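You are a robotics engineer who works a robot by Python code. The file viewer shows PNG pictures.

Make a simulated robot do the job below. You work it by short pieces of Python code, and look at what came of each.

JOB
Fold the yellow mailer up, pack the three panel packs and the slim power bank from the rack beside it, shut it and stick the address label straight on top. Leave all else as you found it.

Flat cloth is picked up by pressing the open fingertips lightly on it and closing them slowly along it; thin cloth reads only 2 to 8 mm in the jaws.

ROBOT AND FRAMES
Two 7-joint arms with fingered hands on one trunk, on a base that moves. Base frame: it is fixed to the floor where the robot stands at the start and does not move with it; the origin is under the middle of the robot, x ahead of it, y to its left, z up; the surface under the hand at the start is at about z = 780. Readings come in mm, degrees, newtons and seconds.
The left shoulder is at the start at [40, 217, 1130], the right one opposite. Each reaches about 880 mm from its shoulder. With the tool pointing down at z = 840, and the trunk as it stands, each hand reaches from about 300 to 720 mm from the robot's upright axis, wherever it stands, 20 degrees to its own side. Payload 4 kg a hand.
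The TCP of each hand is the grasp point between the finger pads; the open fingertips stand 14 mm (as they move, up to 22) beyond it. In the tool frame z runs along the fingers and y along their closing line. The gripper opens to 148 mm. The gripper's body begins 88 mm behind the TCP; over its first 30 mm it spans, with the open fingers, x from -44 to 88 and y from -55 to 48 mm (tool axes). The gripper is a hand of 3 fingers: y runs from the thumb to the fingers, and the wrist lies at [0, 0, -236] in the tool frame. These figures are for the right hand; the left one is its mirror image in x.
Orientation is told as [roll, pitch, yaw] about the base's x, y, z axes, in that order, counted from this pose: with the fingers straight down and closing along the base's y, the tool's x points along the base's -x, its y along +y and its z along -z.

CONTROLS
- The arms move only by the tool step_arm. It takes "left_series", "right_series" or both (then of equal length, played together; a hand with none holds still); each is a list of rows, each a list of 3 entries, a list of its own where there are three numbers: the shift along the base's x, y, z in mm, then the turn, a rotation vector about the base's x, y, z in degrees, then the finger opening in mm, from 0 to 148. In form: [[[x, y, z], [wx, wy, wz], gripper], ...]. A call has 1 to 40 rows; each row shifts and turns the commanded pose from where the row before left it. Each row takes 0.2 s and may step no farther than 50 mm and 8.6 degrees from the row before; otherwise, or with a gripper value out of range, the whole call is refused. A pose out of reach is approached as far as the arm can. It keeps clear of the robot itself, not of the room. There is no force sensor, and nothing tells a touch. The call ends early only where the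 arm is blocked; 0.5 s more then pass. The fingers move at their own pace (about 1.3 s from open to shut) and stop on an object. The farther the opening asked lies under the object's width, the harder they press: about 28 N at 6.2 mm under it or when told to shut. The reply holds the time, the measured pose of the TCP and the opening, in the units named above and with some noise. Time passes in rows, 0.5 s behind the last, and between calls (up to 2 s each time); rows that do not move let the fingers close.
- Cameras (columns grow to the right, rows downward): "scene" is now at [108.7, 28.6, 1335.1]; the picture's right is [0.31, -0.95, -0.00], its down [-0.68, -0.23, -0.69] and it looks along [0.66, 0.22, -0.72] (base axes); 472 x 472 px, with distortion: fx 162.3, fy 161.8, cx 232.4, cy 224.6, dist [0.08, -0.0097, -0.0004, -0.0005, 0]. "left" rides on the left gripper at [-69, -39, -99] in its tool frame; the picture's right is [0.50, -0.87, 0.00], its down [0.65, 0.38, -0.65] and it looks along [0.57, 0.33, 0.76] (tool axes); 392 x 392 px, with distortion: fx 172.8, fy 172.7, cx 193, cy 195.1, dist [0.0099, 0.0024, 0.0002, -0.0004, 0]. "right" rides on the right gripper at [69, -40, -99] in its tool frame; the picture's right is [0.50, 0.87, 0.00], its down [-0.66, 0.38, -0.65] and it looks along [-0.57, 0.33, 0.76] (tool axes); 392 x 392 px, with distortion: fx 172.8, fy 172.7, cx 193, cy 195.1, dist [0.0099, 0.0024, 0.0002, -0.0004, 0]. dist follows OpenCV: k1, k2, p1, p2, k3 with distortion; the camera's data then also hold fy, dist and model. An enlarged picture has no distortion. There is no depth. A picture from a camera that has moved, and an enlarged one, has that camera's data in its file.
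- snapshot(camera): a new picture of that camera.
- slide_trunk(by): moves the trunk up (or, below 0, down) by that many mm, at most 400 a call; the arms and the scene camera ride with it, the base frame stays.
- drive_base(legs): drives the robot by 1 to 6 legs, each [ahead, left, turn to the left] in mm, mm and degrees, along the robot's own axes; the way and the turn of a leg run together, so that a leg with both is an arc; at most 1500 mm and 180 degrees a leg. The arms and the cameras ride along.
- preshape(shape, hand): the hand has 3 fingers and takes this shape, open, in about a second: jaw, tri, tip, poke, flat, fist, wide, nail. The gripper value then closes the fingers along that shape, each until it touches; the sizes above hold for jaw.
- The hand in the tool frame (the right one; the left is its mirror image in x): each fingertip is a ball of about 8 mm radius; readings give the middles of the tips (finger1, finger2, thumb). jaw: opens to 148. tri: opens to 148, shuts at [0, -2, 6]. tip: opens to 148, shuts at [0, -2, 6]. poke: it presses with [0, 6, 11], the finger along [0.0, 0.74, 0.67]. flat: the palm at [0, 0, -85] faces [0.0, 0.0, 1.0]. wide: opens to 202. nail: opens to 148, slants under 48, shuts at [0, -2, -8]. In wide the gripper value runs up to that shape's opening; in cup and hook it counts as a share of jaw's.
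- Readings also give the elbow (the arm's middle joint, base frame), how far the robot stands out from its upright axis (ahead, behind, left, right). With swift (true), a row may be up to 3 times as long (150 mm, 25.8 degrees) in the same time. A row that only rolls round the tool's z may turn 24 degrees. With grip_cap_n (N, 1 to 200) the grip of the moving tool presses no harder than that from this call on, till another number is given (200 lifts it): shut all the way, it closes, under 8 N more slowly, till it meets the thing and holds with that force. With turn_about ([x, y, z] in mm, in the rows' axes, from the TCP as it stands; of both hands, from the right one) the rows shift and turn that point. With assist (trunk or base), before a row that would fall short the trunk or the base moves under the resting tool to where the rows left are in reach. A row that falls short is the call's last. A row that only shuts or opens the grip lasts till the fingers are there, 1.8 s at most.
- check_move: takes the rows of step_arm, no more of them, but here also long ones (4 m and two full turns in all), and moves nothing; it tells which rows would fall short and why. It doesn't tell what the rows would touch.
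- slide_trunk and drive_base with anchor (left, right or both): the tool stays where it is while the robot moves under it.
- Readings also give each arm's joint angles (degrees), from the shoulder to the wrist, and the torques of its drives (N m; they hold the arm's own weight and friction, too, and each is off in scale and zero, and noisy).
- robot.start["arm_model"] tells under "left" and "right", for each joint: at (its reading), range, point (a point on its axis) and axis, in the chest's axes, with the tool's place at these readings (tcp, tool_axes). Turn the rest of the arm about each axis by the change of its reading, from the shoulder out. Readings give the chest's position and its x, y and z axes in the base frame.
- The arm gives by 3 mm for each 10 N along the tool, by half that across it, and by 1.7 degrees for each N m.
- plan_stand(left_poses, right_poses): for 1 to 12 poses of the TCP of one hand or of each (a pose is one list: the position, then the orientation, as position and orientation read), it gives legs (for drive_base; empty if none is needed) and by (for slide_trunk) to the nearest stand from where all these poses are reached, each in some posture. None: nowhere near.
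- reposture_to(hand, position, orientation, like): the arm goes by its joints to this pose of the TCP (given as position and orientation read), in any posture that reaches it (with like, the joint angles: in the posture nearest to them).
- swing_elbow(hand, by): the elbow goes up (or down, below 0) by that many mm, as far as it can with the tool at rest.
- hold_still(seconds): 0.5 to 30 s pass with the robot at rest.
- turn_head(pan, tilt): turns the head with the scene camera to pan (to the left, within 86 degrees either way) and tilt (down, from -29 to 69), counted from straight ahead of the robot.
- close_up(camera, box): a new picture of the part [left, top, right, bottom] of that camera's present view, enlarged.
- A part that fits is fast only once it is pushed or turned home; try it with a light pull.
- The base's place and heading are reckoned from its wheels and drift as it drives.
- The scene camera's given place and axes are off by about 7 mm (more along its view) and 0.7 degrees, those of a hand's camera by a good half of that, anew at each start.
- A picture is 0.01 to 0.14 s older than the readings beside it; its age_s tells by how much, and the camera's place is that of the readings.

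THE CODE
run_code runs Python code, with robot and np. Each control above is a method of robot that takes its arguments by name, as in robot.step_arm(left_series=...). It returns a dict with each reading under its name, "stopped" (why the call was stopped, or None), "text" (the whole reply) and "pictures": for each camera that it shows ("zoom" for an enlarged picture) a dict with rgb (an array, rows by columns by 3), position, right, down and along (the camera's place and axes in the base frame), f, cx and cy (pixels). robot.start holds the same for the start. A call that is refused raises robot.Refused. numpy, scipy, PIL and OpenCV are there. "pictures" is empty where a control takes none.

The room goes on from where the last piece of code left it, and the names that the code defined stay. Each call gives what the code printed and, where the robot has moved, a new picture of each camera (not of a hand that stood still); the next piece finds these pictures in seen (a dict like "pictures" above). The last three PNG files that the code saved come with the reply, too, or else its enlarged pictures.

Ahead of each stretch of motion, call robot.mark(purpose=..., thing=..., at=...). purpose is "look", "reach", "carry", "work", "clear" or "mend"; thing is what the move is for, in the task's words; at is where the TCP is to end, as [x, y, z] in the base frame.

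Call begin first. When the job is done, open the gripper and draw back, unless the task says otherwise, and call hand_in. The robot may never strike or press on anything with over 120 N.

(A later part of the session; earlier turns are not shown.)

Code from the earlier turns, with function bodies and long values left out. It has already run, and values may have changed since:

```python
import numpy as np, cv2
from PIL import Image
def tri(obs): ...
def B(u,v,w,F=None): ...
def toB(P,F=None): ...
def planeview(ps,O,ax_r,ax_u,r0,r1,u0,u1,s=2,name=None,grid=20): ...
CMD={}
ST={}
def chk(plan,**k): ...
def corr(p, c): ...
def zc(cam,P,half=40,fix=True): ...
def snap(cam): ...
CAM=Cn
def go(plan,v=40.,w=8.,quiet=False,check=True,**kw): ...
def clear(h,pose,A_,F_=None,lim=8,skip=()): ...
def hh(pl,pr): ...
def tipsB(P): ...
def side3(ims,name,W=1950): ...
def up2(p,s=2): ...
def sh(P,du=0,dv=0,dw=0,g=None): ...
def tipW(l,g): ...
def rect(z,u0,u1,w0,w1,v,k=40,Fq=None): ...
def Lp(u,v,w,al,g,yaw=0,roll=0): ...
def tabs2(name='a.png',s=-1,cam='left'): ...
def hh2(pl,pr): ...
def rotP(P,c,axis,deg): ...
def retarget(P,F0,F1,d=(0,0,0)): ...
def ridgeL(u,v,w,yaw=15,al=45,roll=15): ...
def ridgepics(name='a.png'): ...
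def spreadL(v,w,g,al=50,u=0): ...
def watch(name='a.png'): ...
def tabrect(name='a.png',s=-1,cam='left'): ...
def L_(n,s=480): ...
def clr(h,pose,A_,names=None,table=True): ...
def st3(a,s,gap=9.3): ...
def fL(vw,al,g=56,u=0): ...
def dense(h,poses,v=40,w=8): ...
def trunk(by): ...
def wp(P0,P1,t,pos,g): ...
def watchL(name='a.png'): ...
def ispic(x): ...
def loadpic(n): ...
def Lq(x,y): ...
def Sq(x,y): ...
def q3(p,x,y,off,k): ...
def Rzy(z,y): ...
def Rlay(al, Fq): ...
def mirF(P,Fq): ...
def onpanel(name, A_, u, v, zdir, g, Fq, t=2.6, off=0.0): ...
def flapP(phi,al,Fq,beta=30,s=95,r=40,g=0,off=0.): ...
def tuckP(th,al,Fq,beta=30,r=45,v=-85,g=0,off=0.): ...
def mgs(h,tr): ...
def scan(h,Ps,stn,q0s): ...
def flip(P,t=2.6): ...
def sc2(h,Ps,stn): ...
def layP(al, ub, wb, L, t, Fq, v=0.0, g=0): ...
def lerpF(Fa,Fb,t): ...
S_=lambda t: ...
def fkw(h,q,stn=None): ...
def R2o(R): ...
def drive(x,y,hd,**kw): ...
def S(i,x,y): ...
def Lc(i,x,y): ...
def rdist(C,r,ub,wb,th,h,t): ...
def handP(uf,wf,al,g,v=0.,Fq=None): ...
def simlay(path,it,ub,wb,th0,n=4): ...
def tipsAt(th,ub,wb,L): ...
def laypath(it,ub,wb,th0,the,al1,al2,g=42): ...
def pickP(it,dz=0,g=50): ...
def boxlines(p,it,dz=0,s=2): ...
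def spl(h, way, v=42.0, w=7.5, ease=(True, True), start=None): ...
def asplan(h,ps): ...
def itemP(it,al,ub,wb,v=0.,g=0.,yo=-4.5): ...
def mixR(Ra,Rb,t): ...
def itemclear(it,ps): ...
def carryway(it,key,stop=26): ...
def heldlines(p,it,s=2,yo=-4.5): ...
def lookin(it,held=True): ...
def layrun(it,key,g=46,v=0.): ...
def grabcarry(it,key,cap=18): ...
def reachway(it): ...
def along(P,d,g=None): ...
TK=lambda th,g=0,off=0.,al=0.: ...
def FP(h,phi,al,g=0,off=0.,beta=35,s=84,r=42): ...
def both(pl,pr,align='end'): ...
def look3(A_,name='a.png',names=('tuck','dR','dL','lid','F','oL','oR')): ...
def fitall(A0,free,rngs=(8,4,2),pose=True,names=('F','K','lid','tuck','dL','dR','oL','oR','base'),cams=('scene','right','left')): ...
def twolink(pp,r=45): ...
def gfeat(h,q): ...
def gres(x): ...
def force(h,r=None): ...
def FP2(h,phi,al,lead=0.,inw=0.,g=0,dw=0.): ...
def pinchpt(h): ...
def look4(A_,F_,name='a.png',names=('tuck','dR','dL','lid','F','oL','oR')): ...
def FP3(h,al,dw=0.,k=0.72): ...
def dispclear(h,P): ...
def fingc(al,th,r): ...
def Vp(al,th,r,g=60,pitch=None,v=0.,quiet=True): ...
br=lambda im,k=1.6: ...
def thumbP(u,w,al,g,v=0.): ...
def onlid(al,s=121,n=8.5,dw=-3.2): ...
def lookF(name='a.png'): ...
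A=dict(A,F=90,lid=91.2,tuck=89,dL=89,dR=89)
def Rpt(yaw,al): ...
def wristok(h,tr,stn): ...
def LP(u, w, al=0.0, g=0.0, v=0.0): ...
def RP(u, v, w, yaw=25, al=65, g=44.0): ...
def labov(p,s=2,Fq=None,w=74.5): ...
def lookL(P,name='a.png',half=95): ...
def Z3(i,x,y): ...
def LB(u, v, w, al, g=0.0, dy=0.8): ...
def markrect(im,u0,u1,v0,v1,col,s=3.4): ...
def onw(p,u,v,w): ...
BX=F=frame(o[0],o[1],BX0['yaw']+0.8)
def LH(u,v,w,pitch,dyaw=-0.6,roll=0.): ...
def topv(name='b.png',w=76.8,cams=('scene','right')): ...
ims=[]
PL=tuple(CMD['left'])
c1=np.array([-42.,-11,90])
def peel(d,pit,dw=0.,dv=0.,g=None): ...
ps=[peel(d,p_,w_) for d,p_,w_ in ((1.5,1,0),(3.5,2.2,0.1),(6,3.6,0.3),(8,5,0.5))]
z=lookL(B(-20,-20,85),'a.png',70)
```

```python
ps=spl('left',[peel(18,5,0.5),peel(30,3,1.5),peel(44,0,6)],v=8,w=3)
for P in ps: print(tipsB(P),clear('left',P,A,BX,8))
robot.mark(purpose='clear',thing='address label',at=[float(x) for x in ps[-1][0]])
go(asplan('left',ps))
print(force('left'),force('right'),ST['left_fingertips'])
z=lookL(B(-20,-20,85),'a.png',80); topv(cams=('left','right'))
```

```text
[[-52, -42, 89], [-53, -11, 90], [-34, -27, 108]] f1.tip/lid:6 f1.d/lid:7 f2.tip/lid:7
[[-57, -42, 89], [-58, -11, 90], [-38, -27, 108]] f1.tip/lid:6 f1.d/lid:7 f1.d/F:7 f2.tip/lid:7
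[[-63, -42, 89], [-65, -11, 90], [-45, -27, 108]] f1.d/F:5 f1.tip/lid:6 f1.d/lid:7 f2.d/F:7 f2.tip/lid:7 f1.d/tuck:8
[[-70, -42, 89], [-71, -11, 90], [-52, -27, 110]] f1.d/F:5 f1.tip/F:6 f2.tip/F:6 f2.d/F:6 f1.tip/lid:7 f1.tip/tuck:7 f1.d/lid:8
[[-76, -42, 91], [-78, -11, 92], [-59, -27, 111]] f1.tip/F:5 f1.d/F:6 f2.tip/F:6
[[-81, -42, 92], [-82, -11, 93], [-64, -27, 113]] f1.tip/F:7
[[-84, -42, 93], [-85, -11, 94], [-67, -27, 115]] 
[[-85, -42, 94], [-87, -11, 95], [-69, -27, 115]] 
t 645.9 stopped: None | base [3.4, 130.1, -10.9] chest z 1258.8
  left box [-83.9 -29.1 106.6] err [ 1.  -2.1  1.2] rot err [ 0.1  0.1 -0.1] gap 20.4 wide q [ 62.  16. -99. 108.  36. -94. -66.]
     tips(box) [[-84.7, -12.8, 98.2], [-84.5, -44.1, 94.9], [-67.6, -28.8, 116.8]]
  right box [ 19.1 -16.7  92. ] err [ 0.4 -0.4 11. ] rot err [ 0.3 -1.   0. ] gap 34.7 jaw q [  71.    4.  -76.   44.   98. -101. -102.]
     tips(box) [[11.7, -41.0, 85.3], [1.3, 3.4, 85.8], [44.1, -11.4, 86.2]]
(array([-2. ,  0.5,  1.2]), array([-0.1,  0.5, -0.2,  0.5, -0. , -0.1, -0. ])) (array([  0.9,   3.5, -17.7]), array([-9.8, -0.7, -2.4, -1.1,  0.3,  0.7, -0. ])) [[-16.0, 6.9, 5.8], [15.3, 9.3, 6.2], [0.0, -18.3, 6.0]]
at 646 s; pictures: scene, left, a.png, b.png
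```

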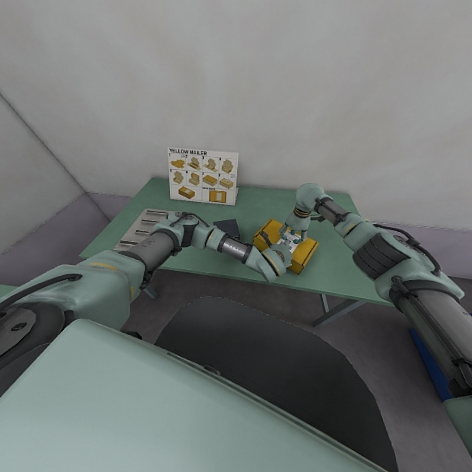

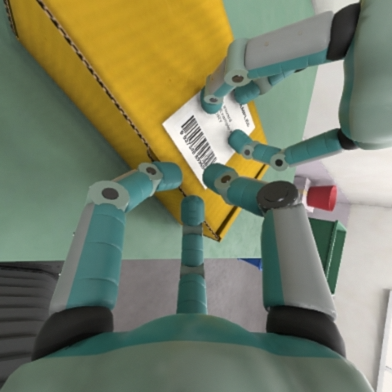

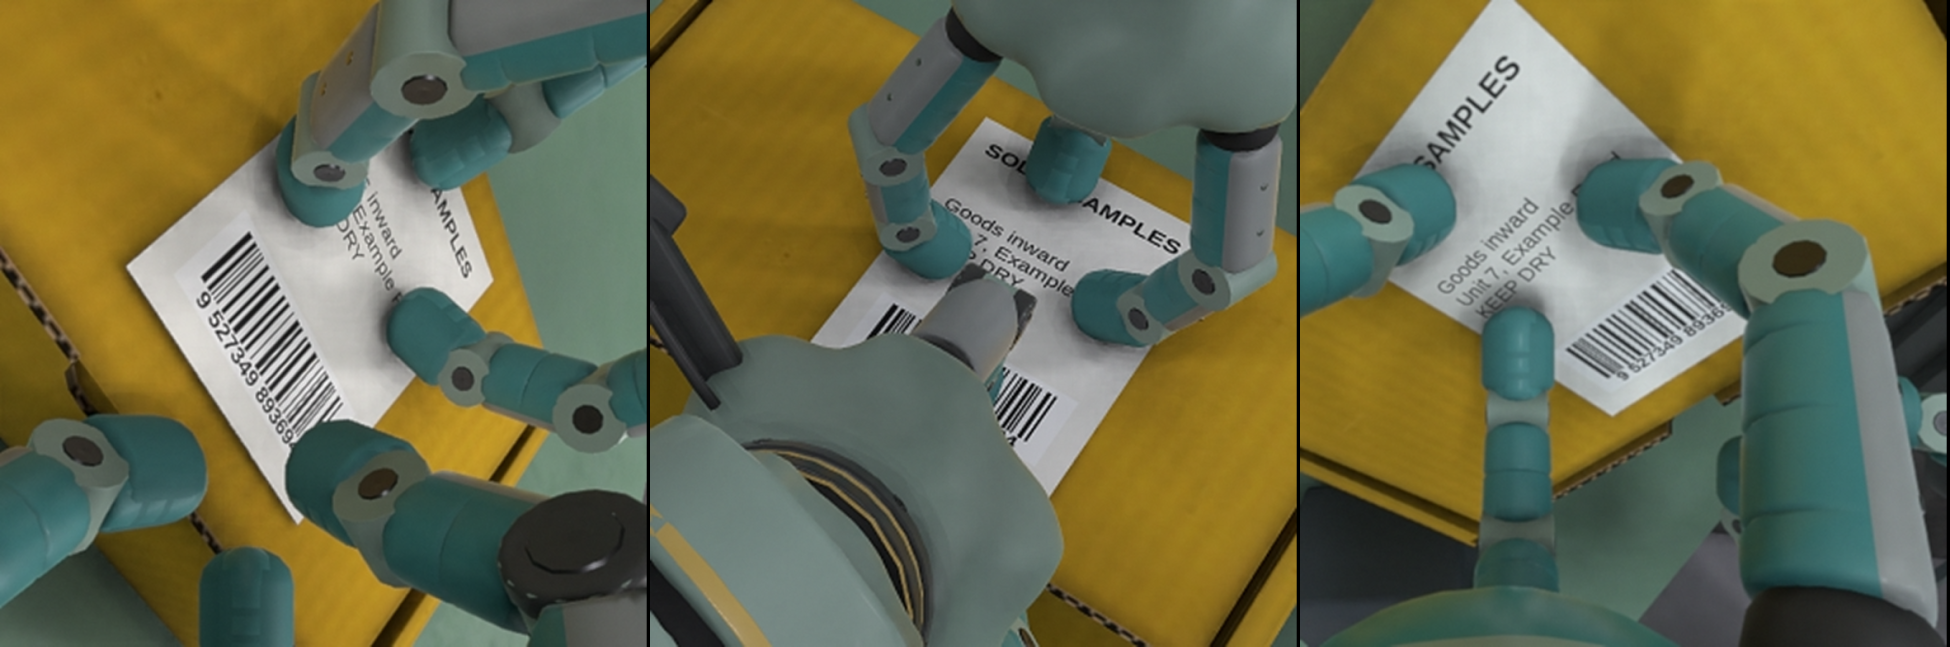

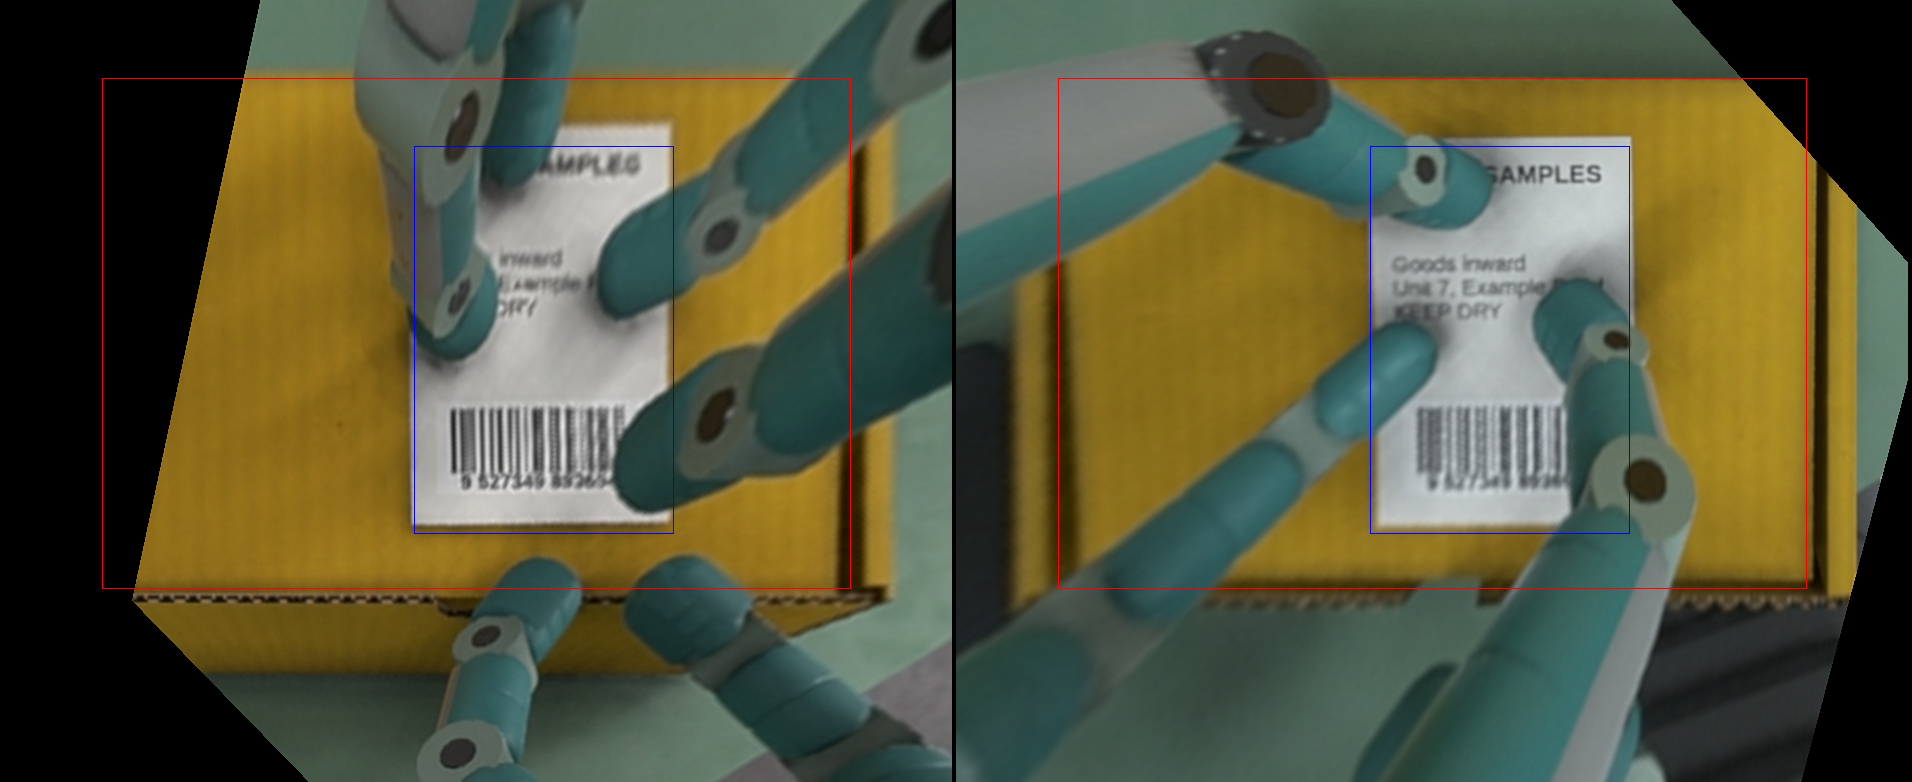

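```python
wl=[LB(-100,-10,135,42,g=30,dy=6),LB(-118,50,190,48,g=90,dy=10),LB(-125,120,235,52,g=140,dy=12)]
pl=spl('left',wl,v=30,w=5)
wr=[RP(6,-19,88,12,90,36),RP(-2,-19,97,12,88.5,36),RP(-24,-19,98,12,85,36),RP(-35,-19,91,12,84,36)]
pr=spl('right',wr,v=14,w=4,ease=(True,False))+[RP(-36,-19,w,12,84,36) for w in (85,81,78,76,76)]
plan=both(pl,pr,align='start'); print(len(pl),len(pr))
print([round(hh(s['left'],s['right'])) for s in plan])
for s in plan: print(tipsB(s['left']),clear('left',s['left'],A,BX,20),'|',tipsB(s['right']))
r=chk(plan); print(pl[-1][0])
```

```text
10 11
[55, 57, 50, 36, 31, 50, 58, 64, 70, 73, 73]
[[-91, -40, 101], [-93, -8, 102], [-74, -23, 123]] f1.tip/F:20 | [[11, -41, 79], [1, 3, 79], [44, -11, 79]]
[[-101, -35, 116], [-104, 1, 116], [-82, -15, 140]]  | [[11, -41, 88], [1, 3, 88], [44, -11, 88]]
[[-112, -25, 134], [-117, 21, 134], [-88, 2, 164]]  | [[4, -41, 97], [-6, 3, 97], [37, -11, 98]]
[[-120, -15, 150], [-130, 48, 150], [-86, 23, 189]]  | [[-8, -41, 98], [-18, 3, 98], [25, -11, 100]]
[[-127, -4, 164], [-141, 78, 164], [-82, 46, 213]]  | [[-20, -41, 98], [-30, 3, 98], [13, -11, 101]]
[[-134, 8, 178], [-152, 107, 178], [-79, 69, 235]]  | [[-30, -41, 91], [-40, 3, 91], [3, -11, 95]]
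[[-138, 23, 191], [-160, 135, 191], [-74, 94, 255]]  | [[-31, -41, 85], [-41, 3, 85], [2, -11, 89]]
[[-140, 35, 200], [-166, 157, 200], [-70, 113, 268]]  | [[-31, -41, 81], [-41, 3, 81], [2, -11, 85]]
[[-142, 43, 206], [-169, 172, 206], [-67, 126, 277]]  | [[-31, -41, 78], [-41, 3, 78], [2, -11, 82]]
[[-142, 47, 209], [-170, 179, 209], [-66, 133, 281]]  | [[-31, -41, 76], [-41, 3, 76], [2, -11, 80]]
[[-142, 47, 209], [-170, 179, 209], [-66, 133, 281]]  | [[-31, -41, 76], [-41, 3, 76], [2, -11, 80]]
11 rows: every row is in reach
left fingertips at the last pose, as now bent (base frame): [[551.0, 153.0, 1008.0], [540.0, 124.0, 1008.0], [565.0, 131.0, 1024.0]]
right fingertips at the last pose, as now bent (base frame): [[548.0, -51.0, 857.0], [561.0, -8.0, 857.0], [590.0, -43.0, 861.0]]
[ 547.7  137.8 1017.9]
at 646 s; pictures: scene
```

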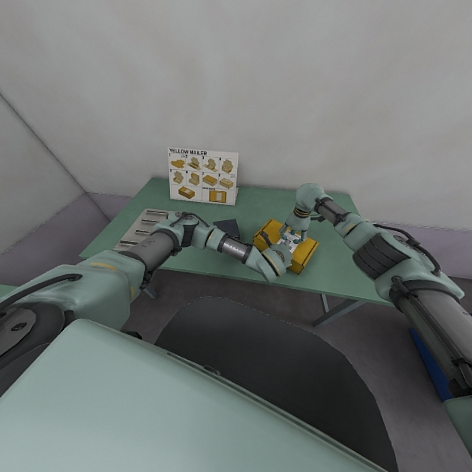

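```python
print([dispclear('left',s['left'])[1] for s in plan])
robot.mark(purpose='work',thing='address label',at=[float(x) for x in pr[-1][0]])
go(plan)
print(force('right'))
z=lookL(B(-20,-20,80),'a.png',100); topv()
```

```text
[158, 158, 152, 140, 128, 123, 124, 127, 130, 131, 131]
t 649.1 stopped: None | base [3.4, 130.1, -10.9] chest z 1260.6
  left box [-129.3  117.8  237.7] err [ 0.4 -1.2 -0.2] rot err [ 0.  -0.1 -0.1] gap 139.7 wide q [  78.   37.  -86.  124.   75. -103.  -69.]
     tips(box) [[-169.7, 178.7, 209.8], [-141.9, 46.7, 208.3], [-65.2, 131.0, 280.7]]
  right box [-24.6 -18.2  90.9] err [-0.6 -1.7  7.6] rot err [ 0.  -0.1  0. ] gap 37.1 jaw q [  68.   12.  -80.   69.   94. -102.  -83.]
     tips(box) [[-31.8, -43.3, 84.6], [-41.1, 0.5, 83.5], [1.9, -12.6, 88.1]]
(array([  2. ,   3.3, -12.3]), array([-5.8,  0.3, -2.2, -0.9,  0. ,  0.6, -0. ]))
at 649 s; pictures: scene, right, left, a.png, b.png
```

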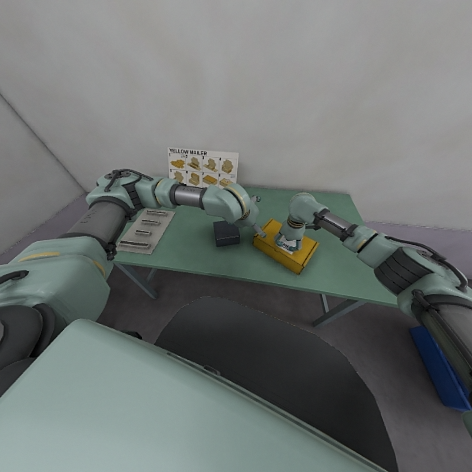

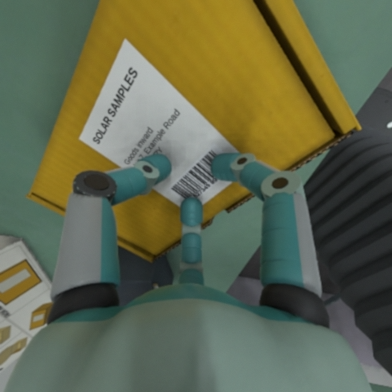

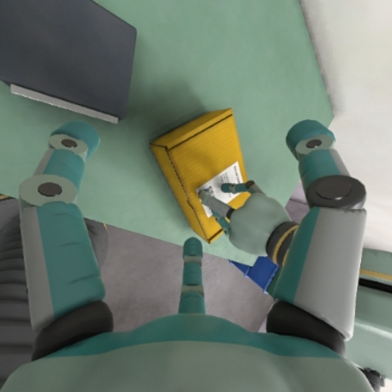

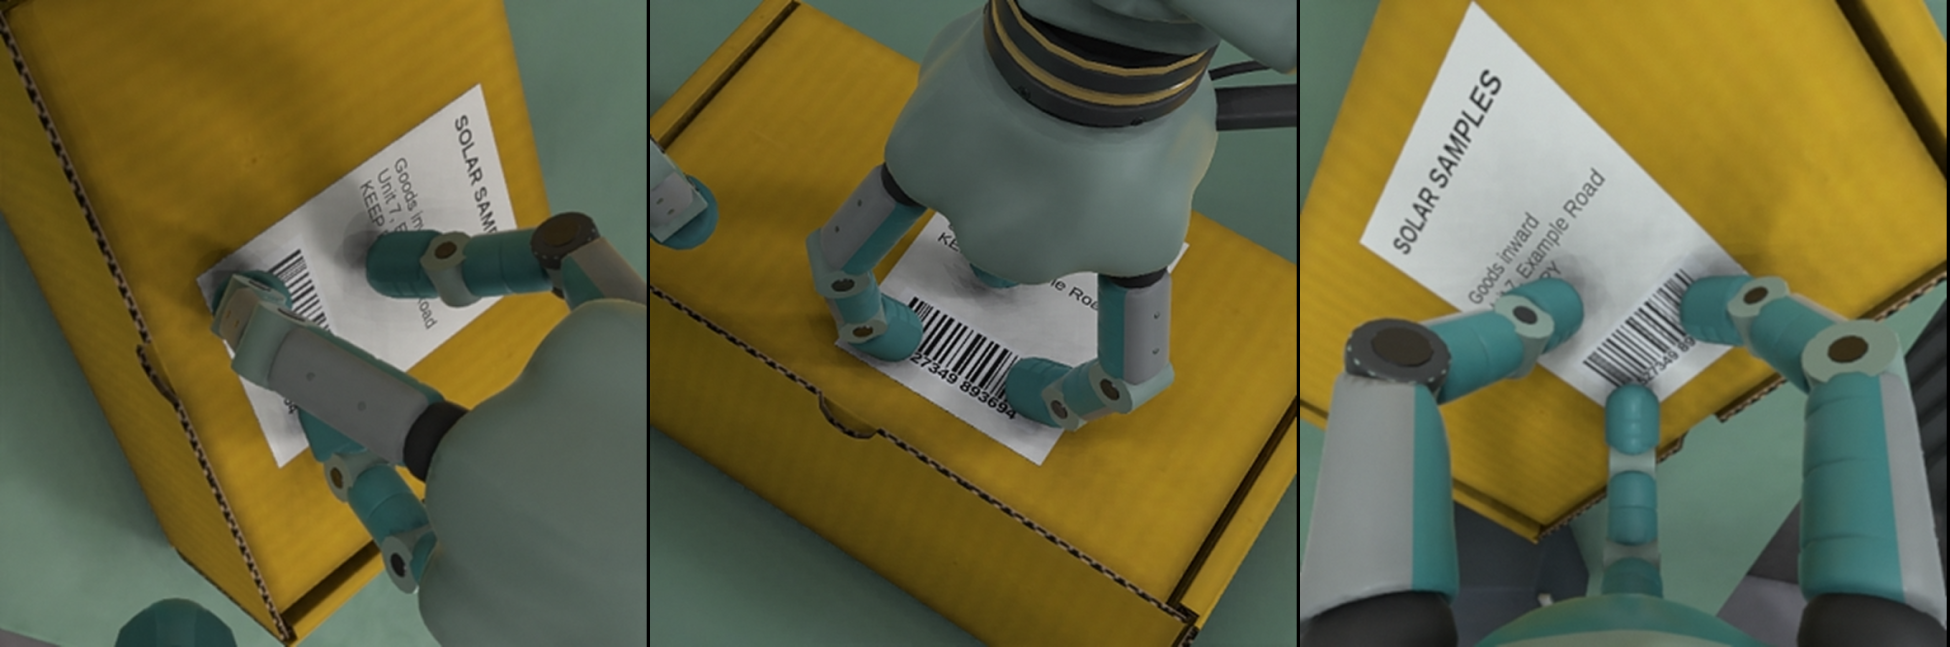

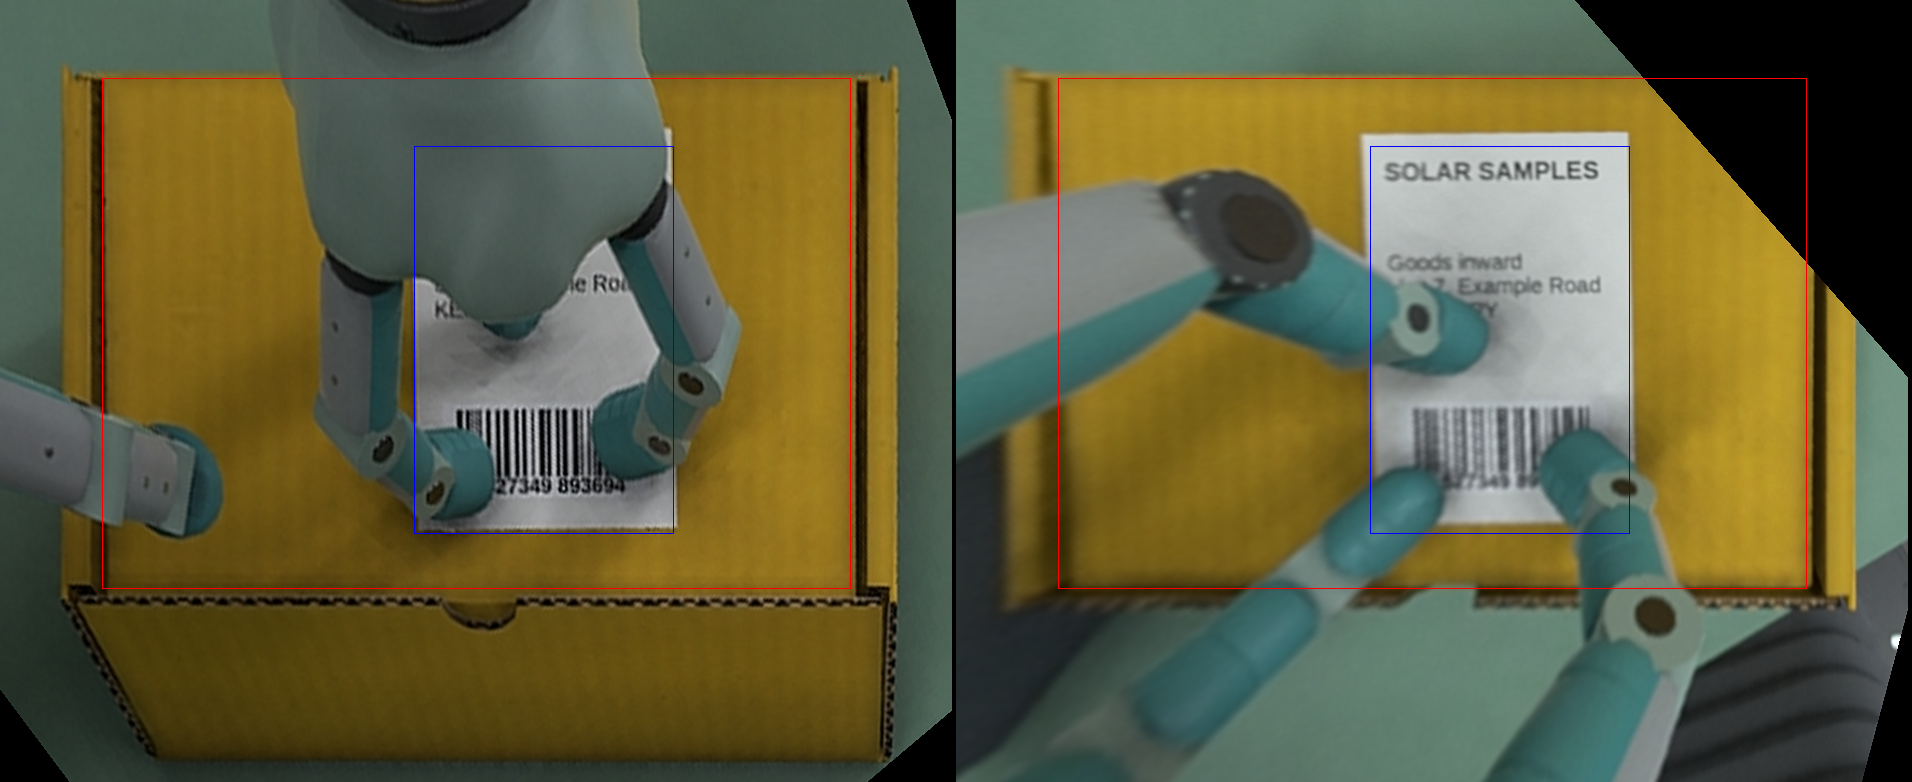

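```python
wr=[RP(-36,-19,89,12,84,36),RP(-24,-19,98,12,83.5,36),RP(28,-19,99,10,81,36),RP(41,-19,92,9,80,36)]
pr=spl('right',wr,v=20,w=4,ease=(True,False))+[RP(42,-19,w,9,80,36) for w in (86,82,78,75,75)]
for P in pr: print(tipsB(P),round(hh(CMD['left'],P)))
robot.mark(purpose='work',thing='address label',at=[float(x) for x in pr[-1][0]])
go(asplan('right',pr))
print(force('right'))
z=lookL(B(0,-20,80),'a.png',100); topv()
```

```text
[[-31, -41, 83], [-41, 3, 83], [2, -11, 87]] 72
[[-27, -41, 94], [-37, 3, 94], [6, -11, 99]] 74
[[-9, -41, 99], [-19, 3, 99], [24, -11, 103]] 89
[[9, -41, 99], [1, 3, 99], [43, -12, 104]] 105
[[28, -41, 99], [20, 3, 99], [62, -12, 105]] 122
[[45, -41, 92], [37, 3, 92], [79, -13, 99]] 130
[[46, -41, 86], [38, 3, 86], [80, -13, 93]] 129
[[46, -41, 82], [38, 3, 82], [80, -13, 89]] 129
[[46, -41, 78], [38, 3, 78], [80, -13, 85]] 128
[[46, -41, 75], [38, 3, 75], [80, -13, 82]] 128
[[46, -41, 75], [38, 3, 75], [80, -13, 82]] 128
t 651.9 stopped: None | base [3.3, 130.1, -10.9] chest z 1260.8
  left box [-130.1  116.3  238.9] err [-0.4 -2.7  1. ] rot err [ 0.  -0.1 -0.1] gap 139.7 wide q [  78.   36.  -86.  124.   75. -103.  -69.]
     tips(box) [[-170.5, 177.1, 211.0], [-142.7, 45.1, 209.5], [-66.1, 129.4, 281.9]]
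  right box [ 53.  -17.4  93.8] err [-0.7 -0.2 10.6] rot err [-0.1 -0.2  0. ] gap 37.5 jaw q [ 70.   6. -76.  48.  88. -94. -99.]
     tips(box) [[46.4, -41.9, 87.5], [38.5, 3.0, 86.4], [79.8, -13.2, 92.9]]
(array([  2.8,   3.8, -16.8]), array([-9. , -0.8, -2.2, -1.6,  0.4,  0.6, -0.1]))
at 652 s; pictures: scene, right, a.png, b.png
```

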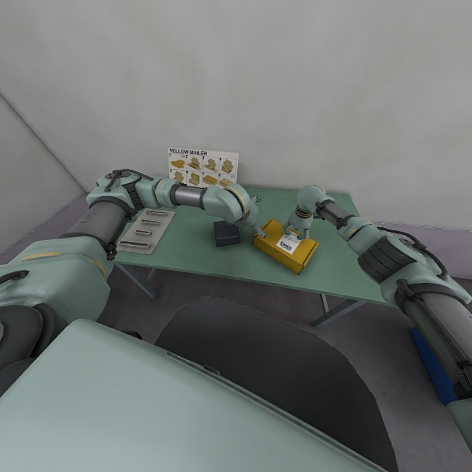

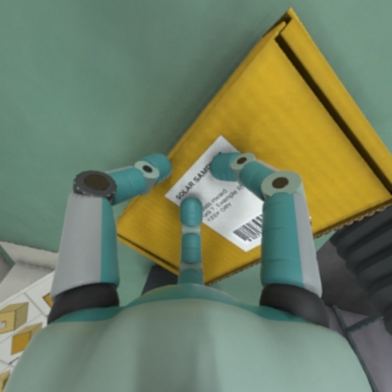

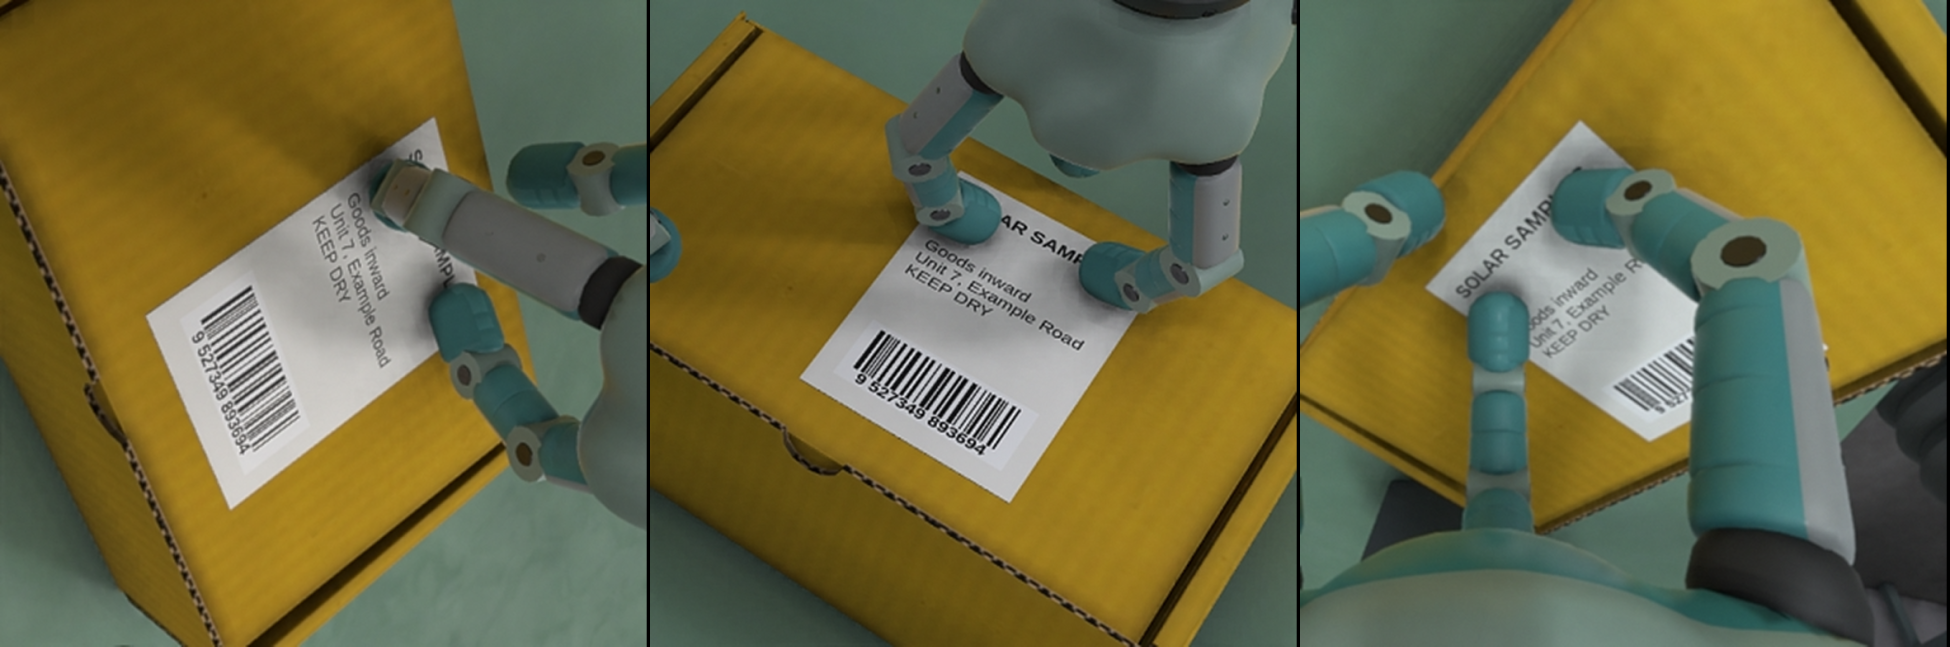

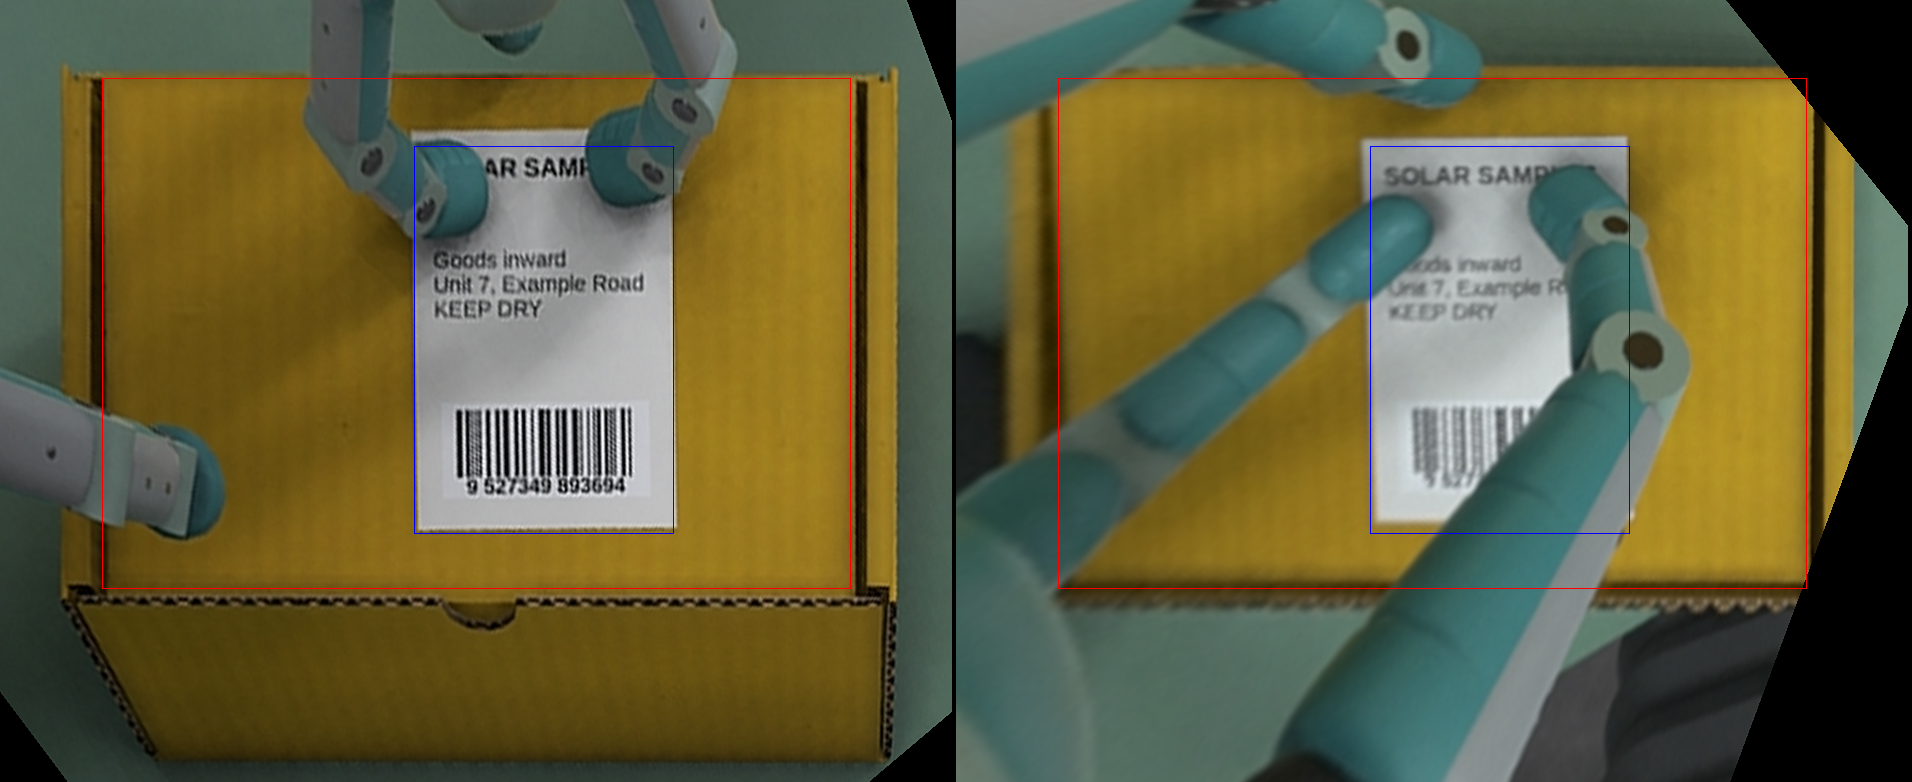

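```python
wr=[RP(42,-19,100,9,80,40),RP(30,-50,150,11,74,85),RP(0,-150,215,16,62,140)]
pr=spl('right',wr,v=32,w=5)
for P in pr: print(tipsB(P),clear('right',P,A,BX,15),round(hh(CMD['left'],P)))
robot.mark(purpose='clear',thing='address label',at=[float(x) for x in pr[-1][0]])
go(asplan('right',pr))
z=lookL(B(0,0,60),'a.png',170); topv(cams=('scene','left'))
s0=snap('scene'); Image.fromarray(cv2.resize(s0['rgb'],(1100,1100),interpolation=cv2.INTER_CUBIC)).save('c.png')
```

```text
[[46, -41, 85], [39, 4, 85], [81, -13, 92]] f1.tip/lid:0 f2.tip/lid:0 f1.d/lid:4 f2.d/lid:4 th.tip/K:7 th.tip/lid:7 th.d/K:13 129
[[46, -44, 104], [38, 5, 104], [84, -13, 112]]  134
[[42, -64, 129], [31, 2, 129], [93, -21, 141]]  139
[[39, -91, 149], [22, -6, 149], [101, -35, 169]]  132
[[35, -117, 168], [14, -19, 168], [105, -51, 196]]  130
[[31, -145, 184], [5, -34, 185], [107, -69, 220]]  134
[[26, -173, 199], [-5, -53, 199], [106, -89, 243]]  143
[[22, -194, 208], [-12, -68, 208], [103, -105, 257]]  150
[[20, -208, 213], [-16, -79, 213], [101, -116, 266]]  156
[[19, -215, 215], [-19, -85, 215], [99, -122, 270]]  159
t 654.5 stopped: None | base [3.4, 130.1, -10.9] chest z 1260.4
  left box [-128.1  117.3  239.9] err [ 1.6 -1.7  2. ] rot err [-0.1 -0.  -0.1] gap 139.7 wide q [  78.   37.  -86.  124.   75. -103.  -68.]
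     tips(box) [[-168.5, 178.1, 211.9], [-140.7, 46.1, 210.6], [-64.0, 130.5, 282.8]]
  right box [  29.6 -142.8  240.2] err [-0.8 -1.6  1.6] rot err [ 0.1 -0.2  0. ] gap 137.4 jaw q [  78.   38.  -78.  106.   89. -106.  -77.]
     tips(box) [[17.8, -215.8, 216.9], [-19.1, -85.8, 216.6], [98.3, -123.4, 271.7]]
at 655 s; pictures: scene, right, a.png, b.png, c.png
```

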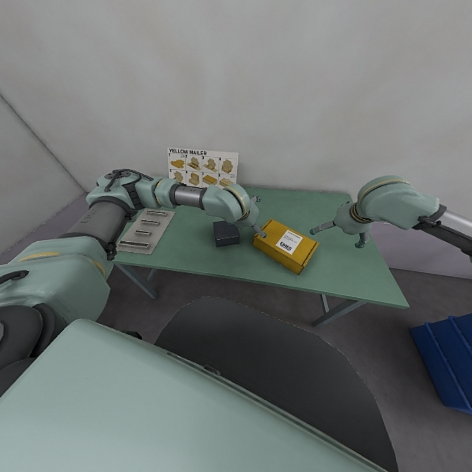

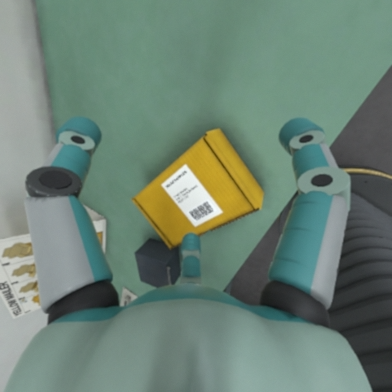

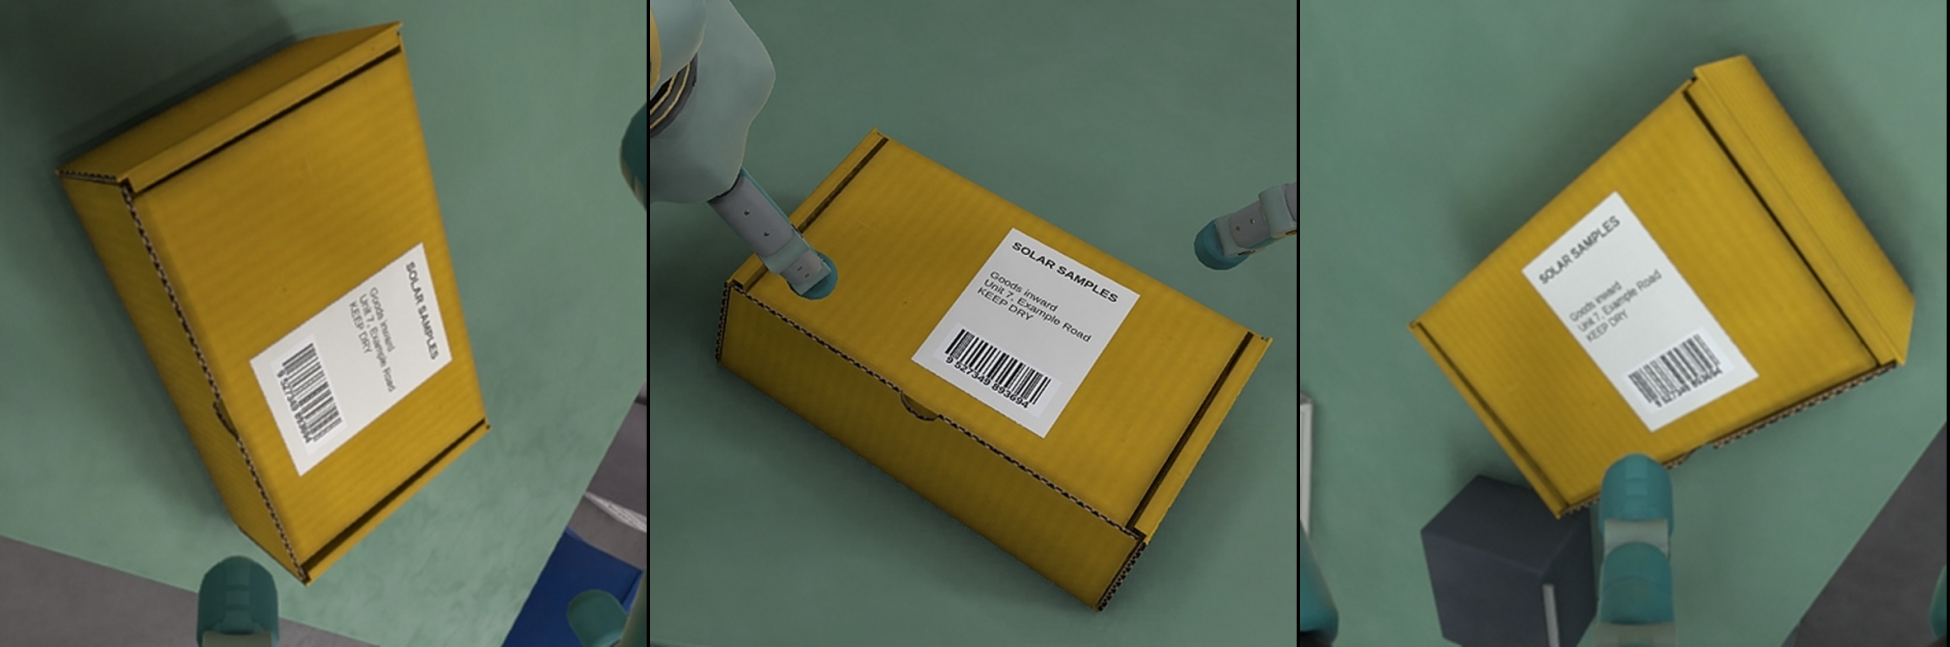

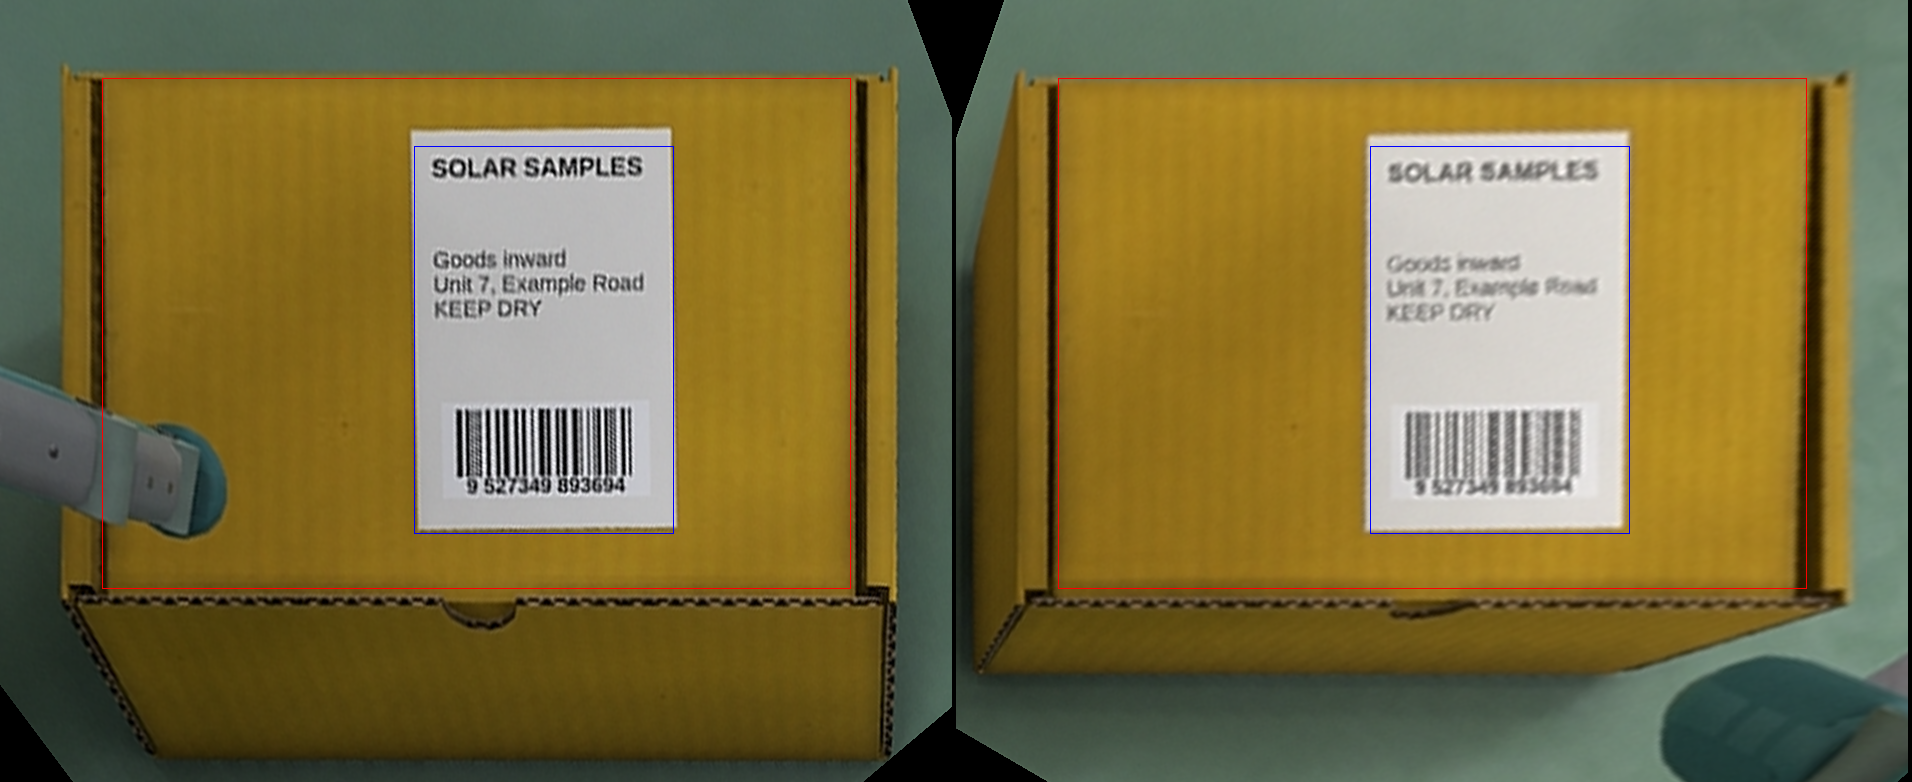

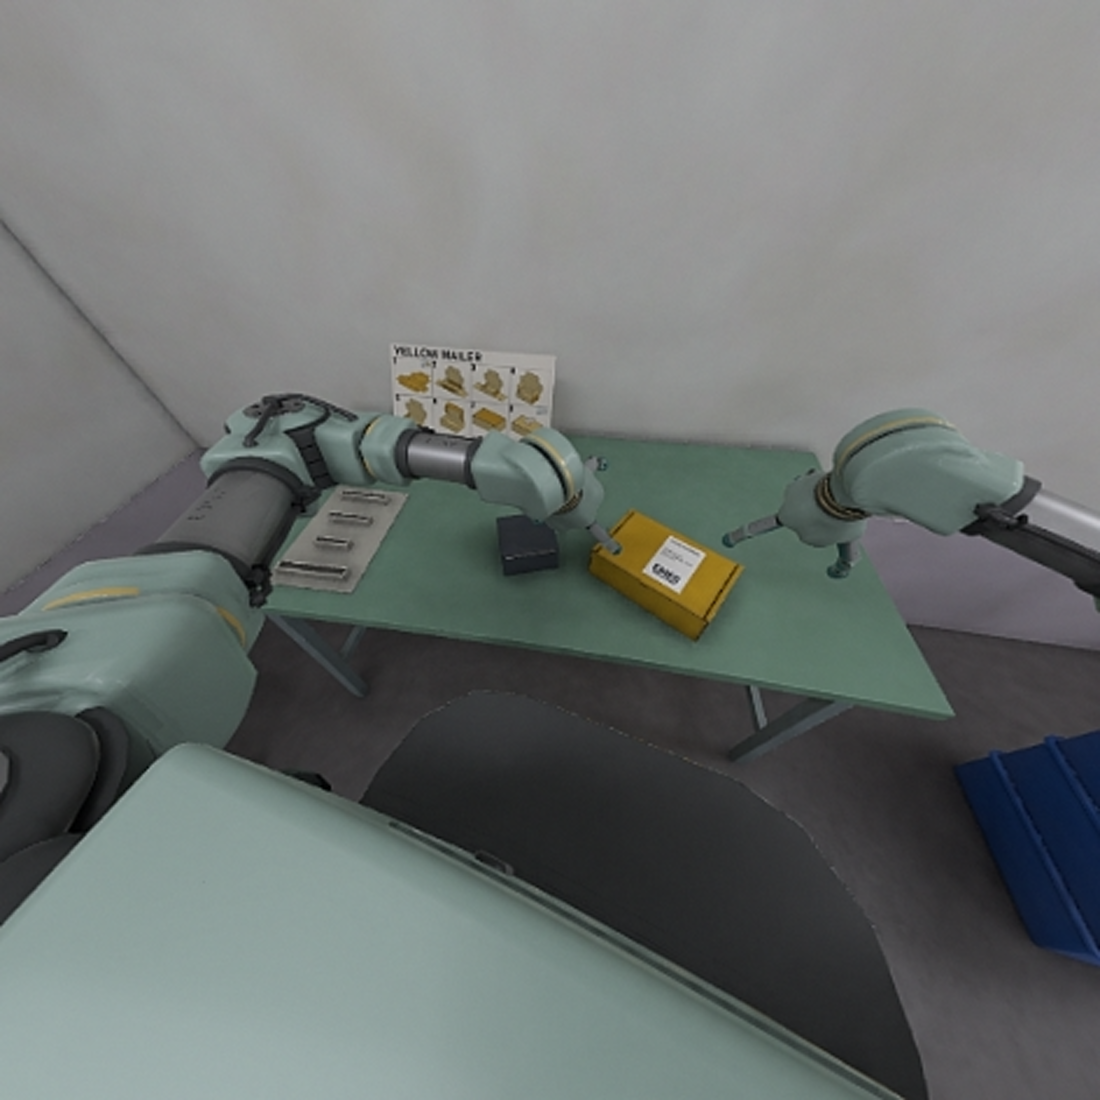

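```python
C={}
for nm,o in dict(FL=[(0,423,242),(1,1014,228),(2,1522,270)],FR=[(0,452,360),(1,1140,295),(2,1618,191)],NL=[(0,250,360),(1,911,358),(2,1651,433)],NR=[(0,301,476),(1,1045,438),(2,1758,376)],
                 BFL=[(0,401,23),(1,877,128),(2,1409,325)],BFR=[(0,489,428),(1,1271,339),(2,1694,68)]).items():
    X,e=tri([Z3(*a) for a in o]); C[nm]=toB(X); print(nm,np.round(toB(X),1),np.round(e,1))
an=lambda d:np.degrees(np.arctan2(d[1],d[0]))
print('label axis',an(C['FL']+C['FR']-C['NL']-C['NR']),'box back edge',an(C['BFL']-C['BFR'])-90)
p0=corr(robot.start['pictures']['scene'],CAM['scene']); p1=snap('scene')
O=np.array([0,0,780.]); ims=[planeview([p],O,np.array([0,-1.,0]),np.array([1.,0,0]),-950,500,380,1150,1.3,grid=0) for p in (p0,p1)]
Image.fromarray(np.vstack(ims)[:2000]).save('a.png')
q=robot.close_up(camera='scene',box=[164,140,244,220])['pictures']['zoom']; Image.fromarray(cv2.resize(q['rgb'],(1000,1000),interpolation=cv2.INTER_CUBIC)).save('b.png')
```

```text
FL [58.7 18.8 79.3] [1.  1.1 0.8]
FR [ 59.2 -57.3  78.8] [0.9 0.8 1.1]
NL [-55.7  18.1  76.5] [1.2 1.1 1. ]
NR [-54.2 -58.6  75.8] [1.  1.  0.8]
BFL [ 76.9 120.2  78.9] [1.2 1.5 1. ]
BFR [  77.8 -122.4   77.2] [0.7 1.1 0.7]
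label axis 0.5012108073934279 box back edge 0.20352071480057532
at 655 s; pictures: a.png, b.png
```

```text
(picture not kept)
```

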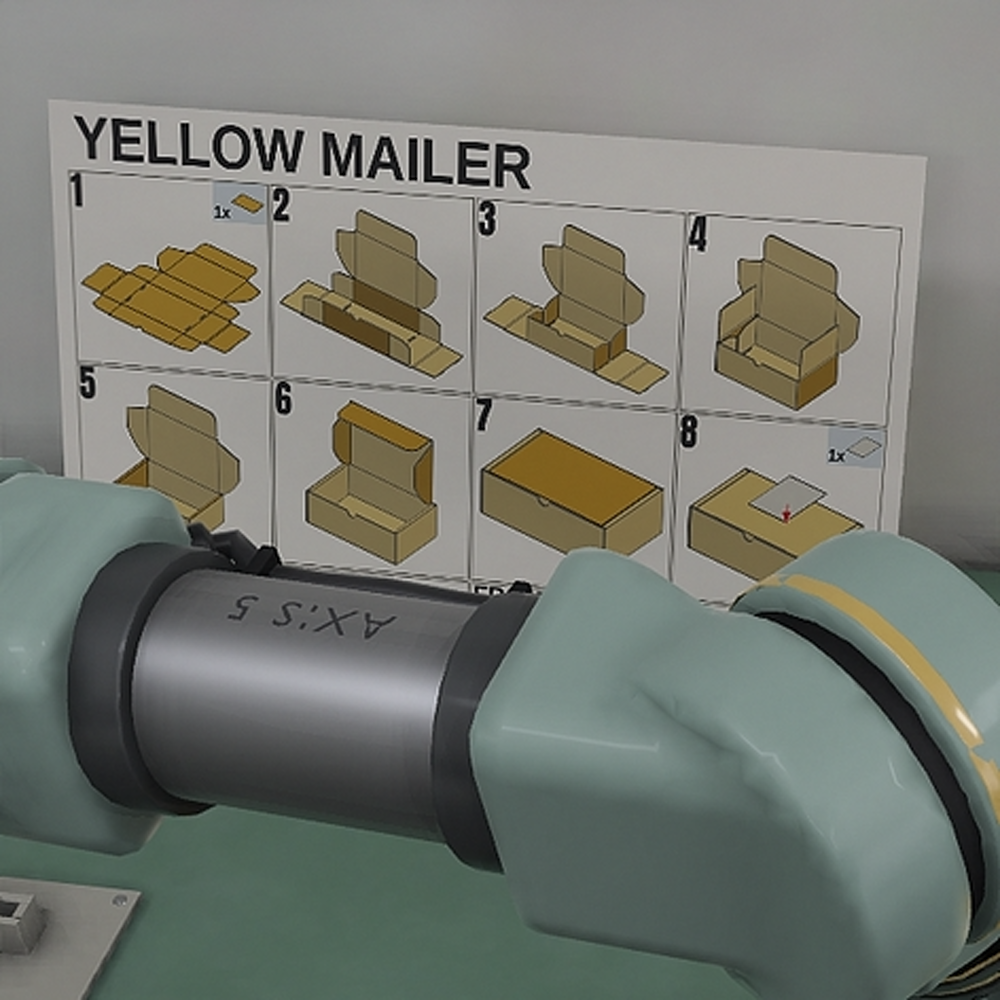

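Request:
hand_in()

```text
Handed in.
```

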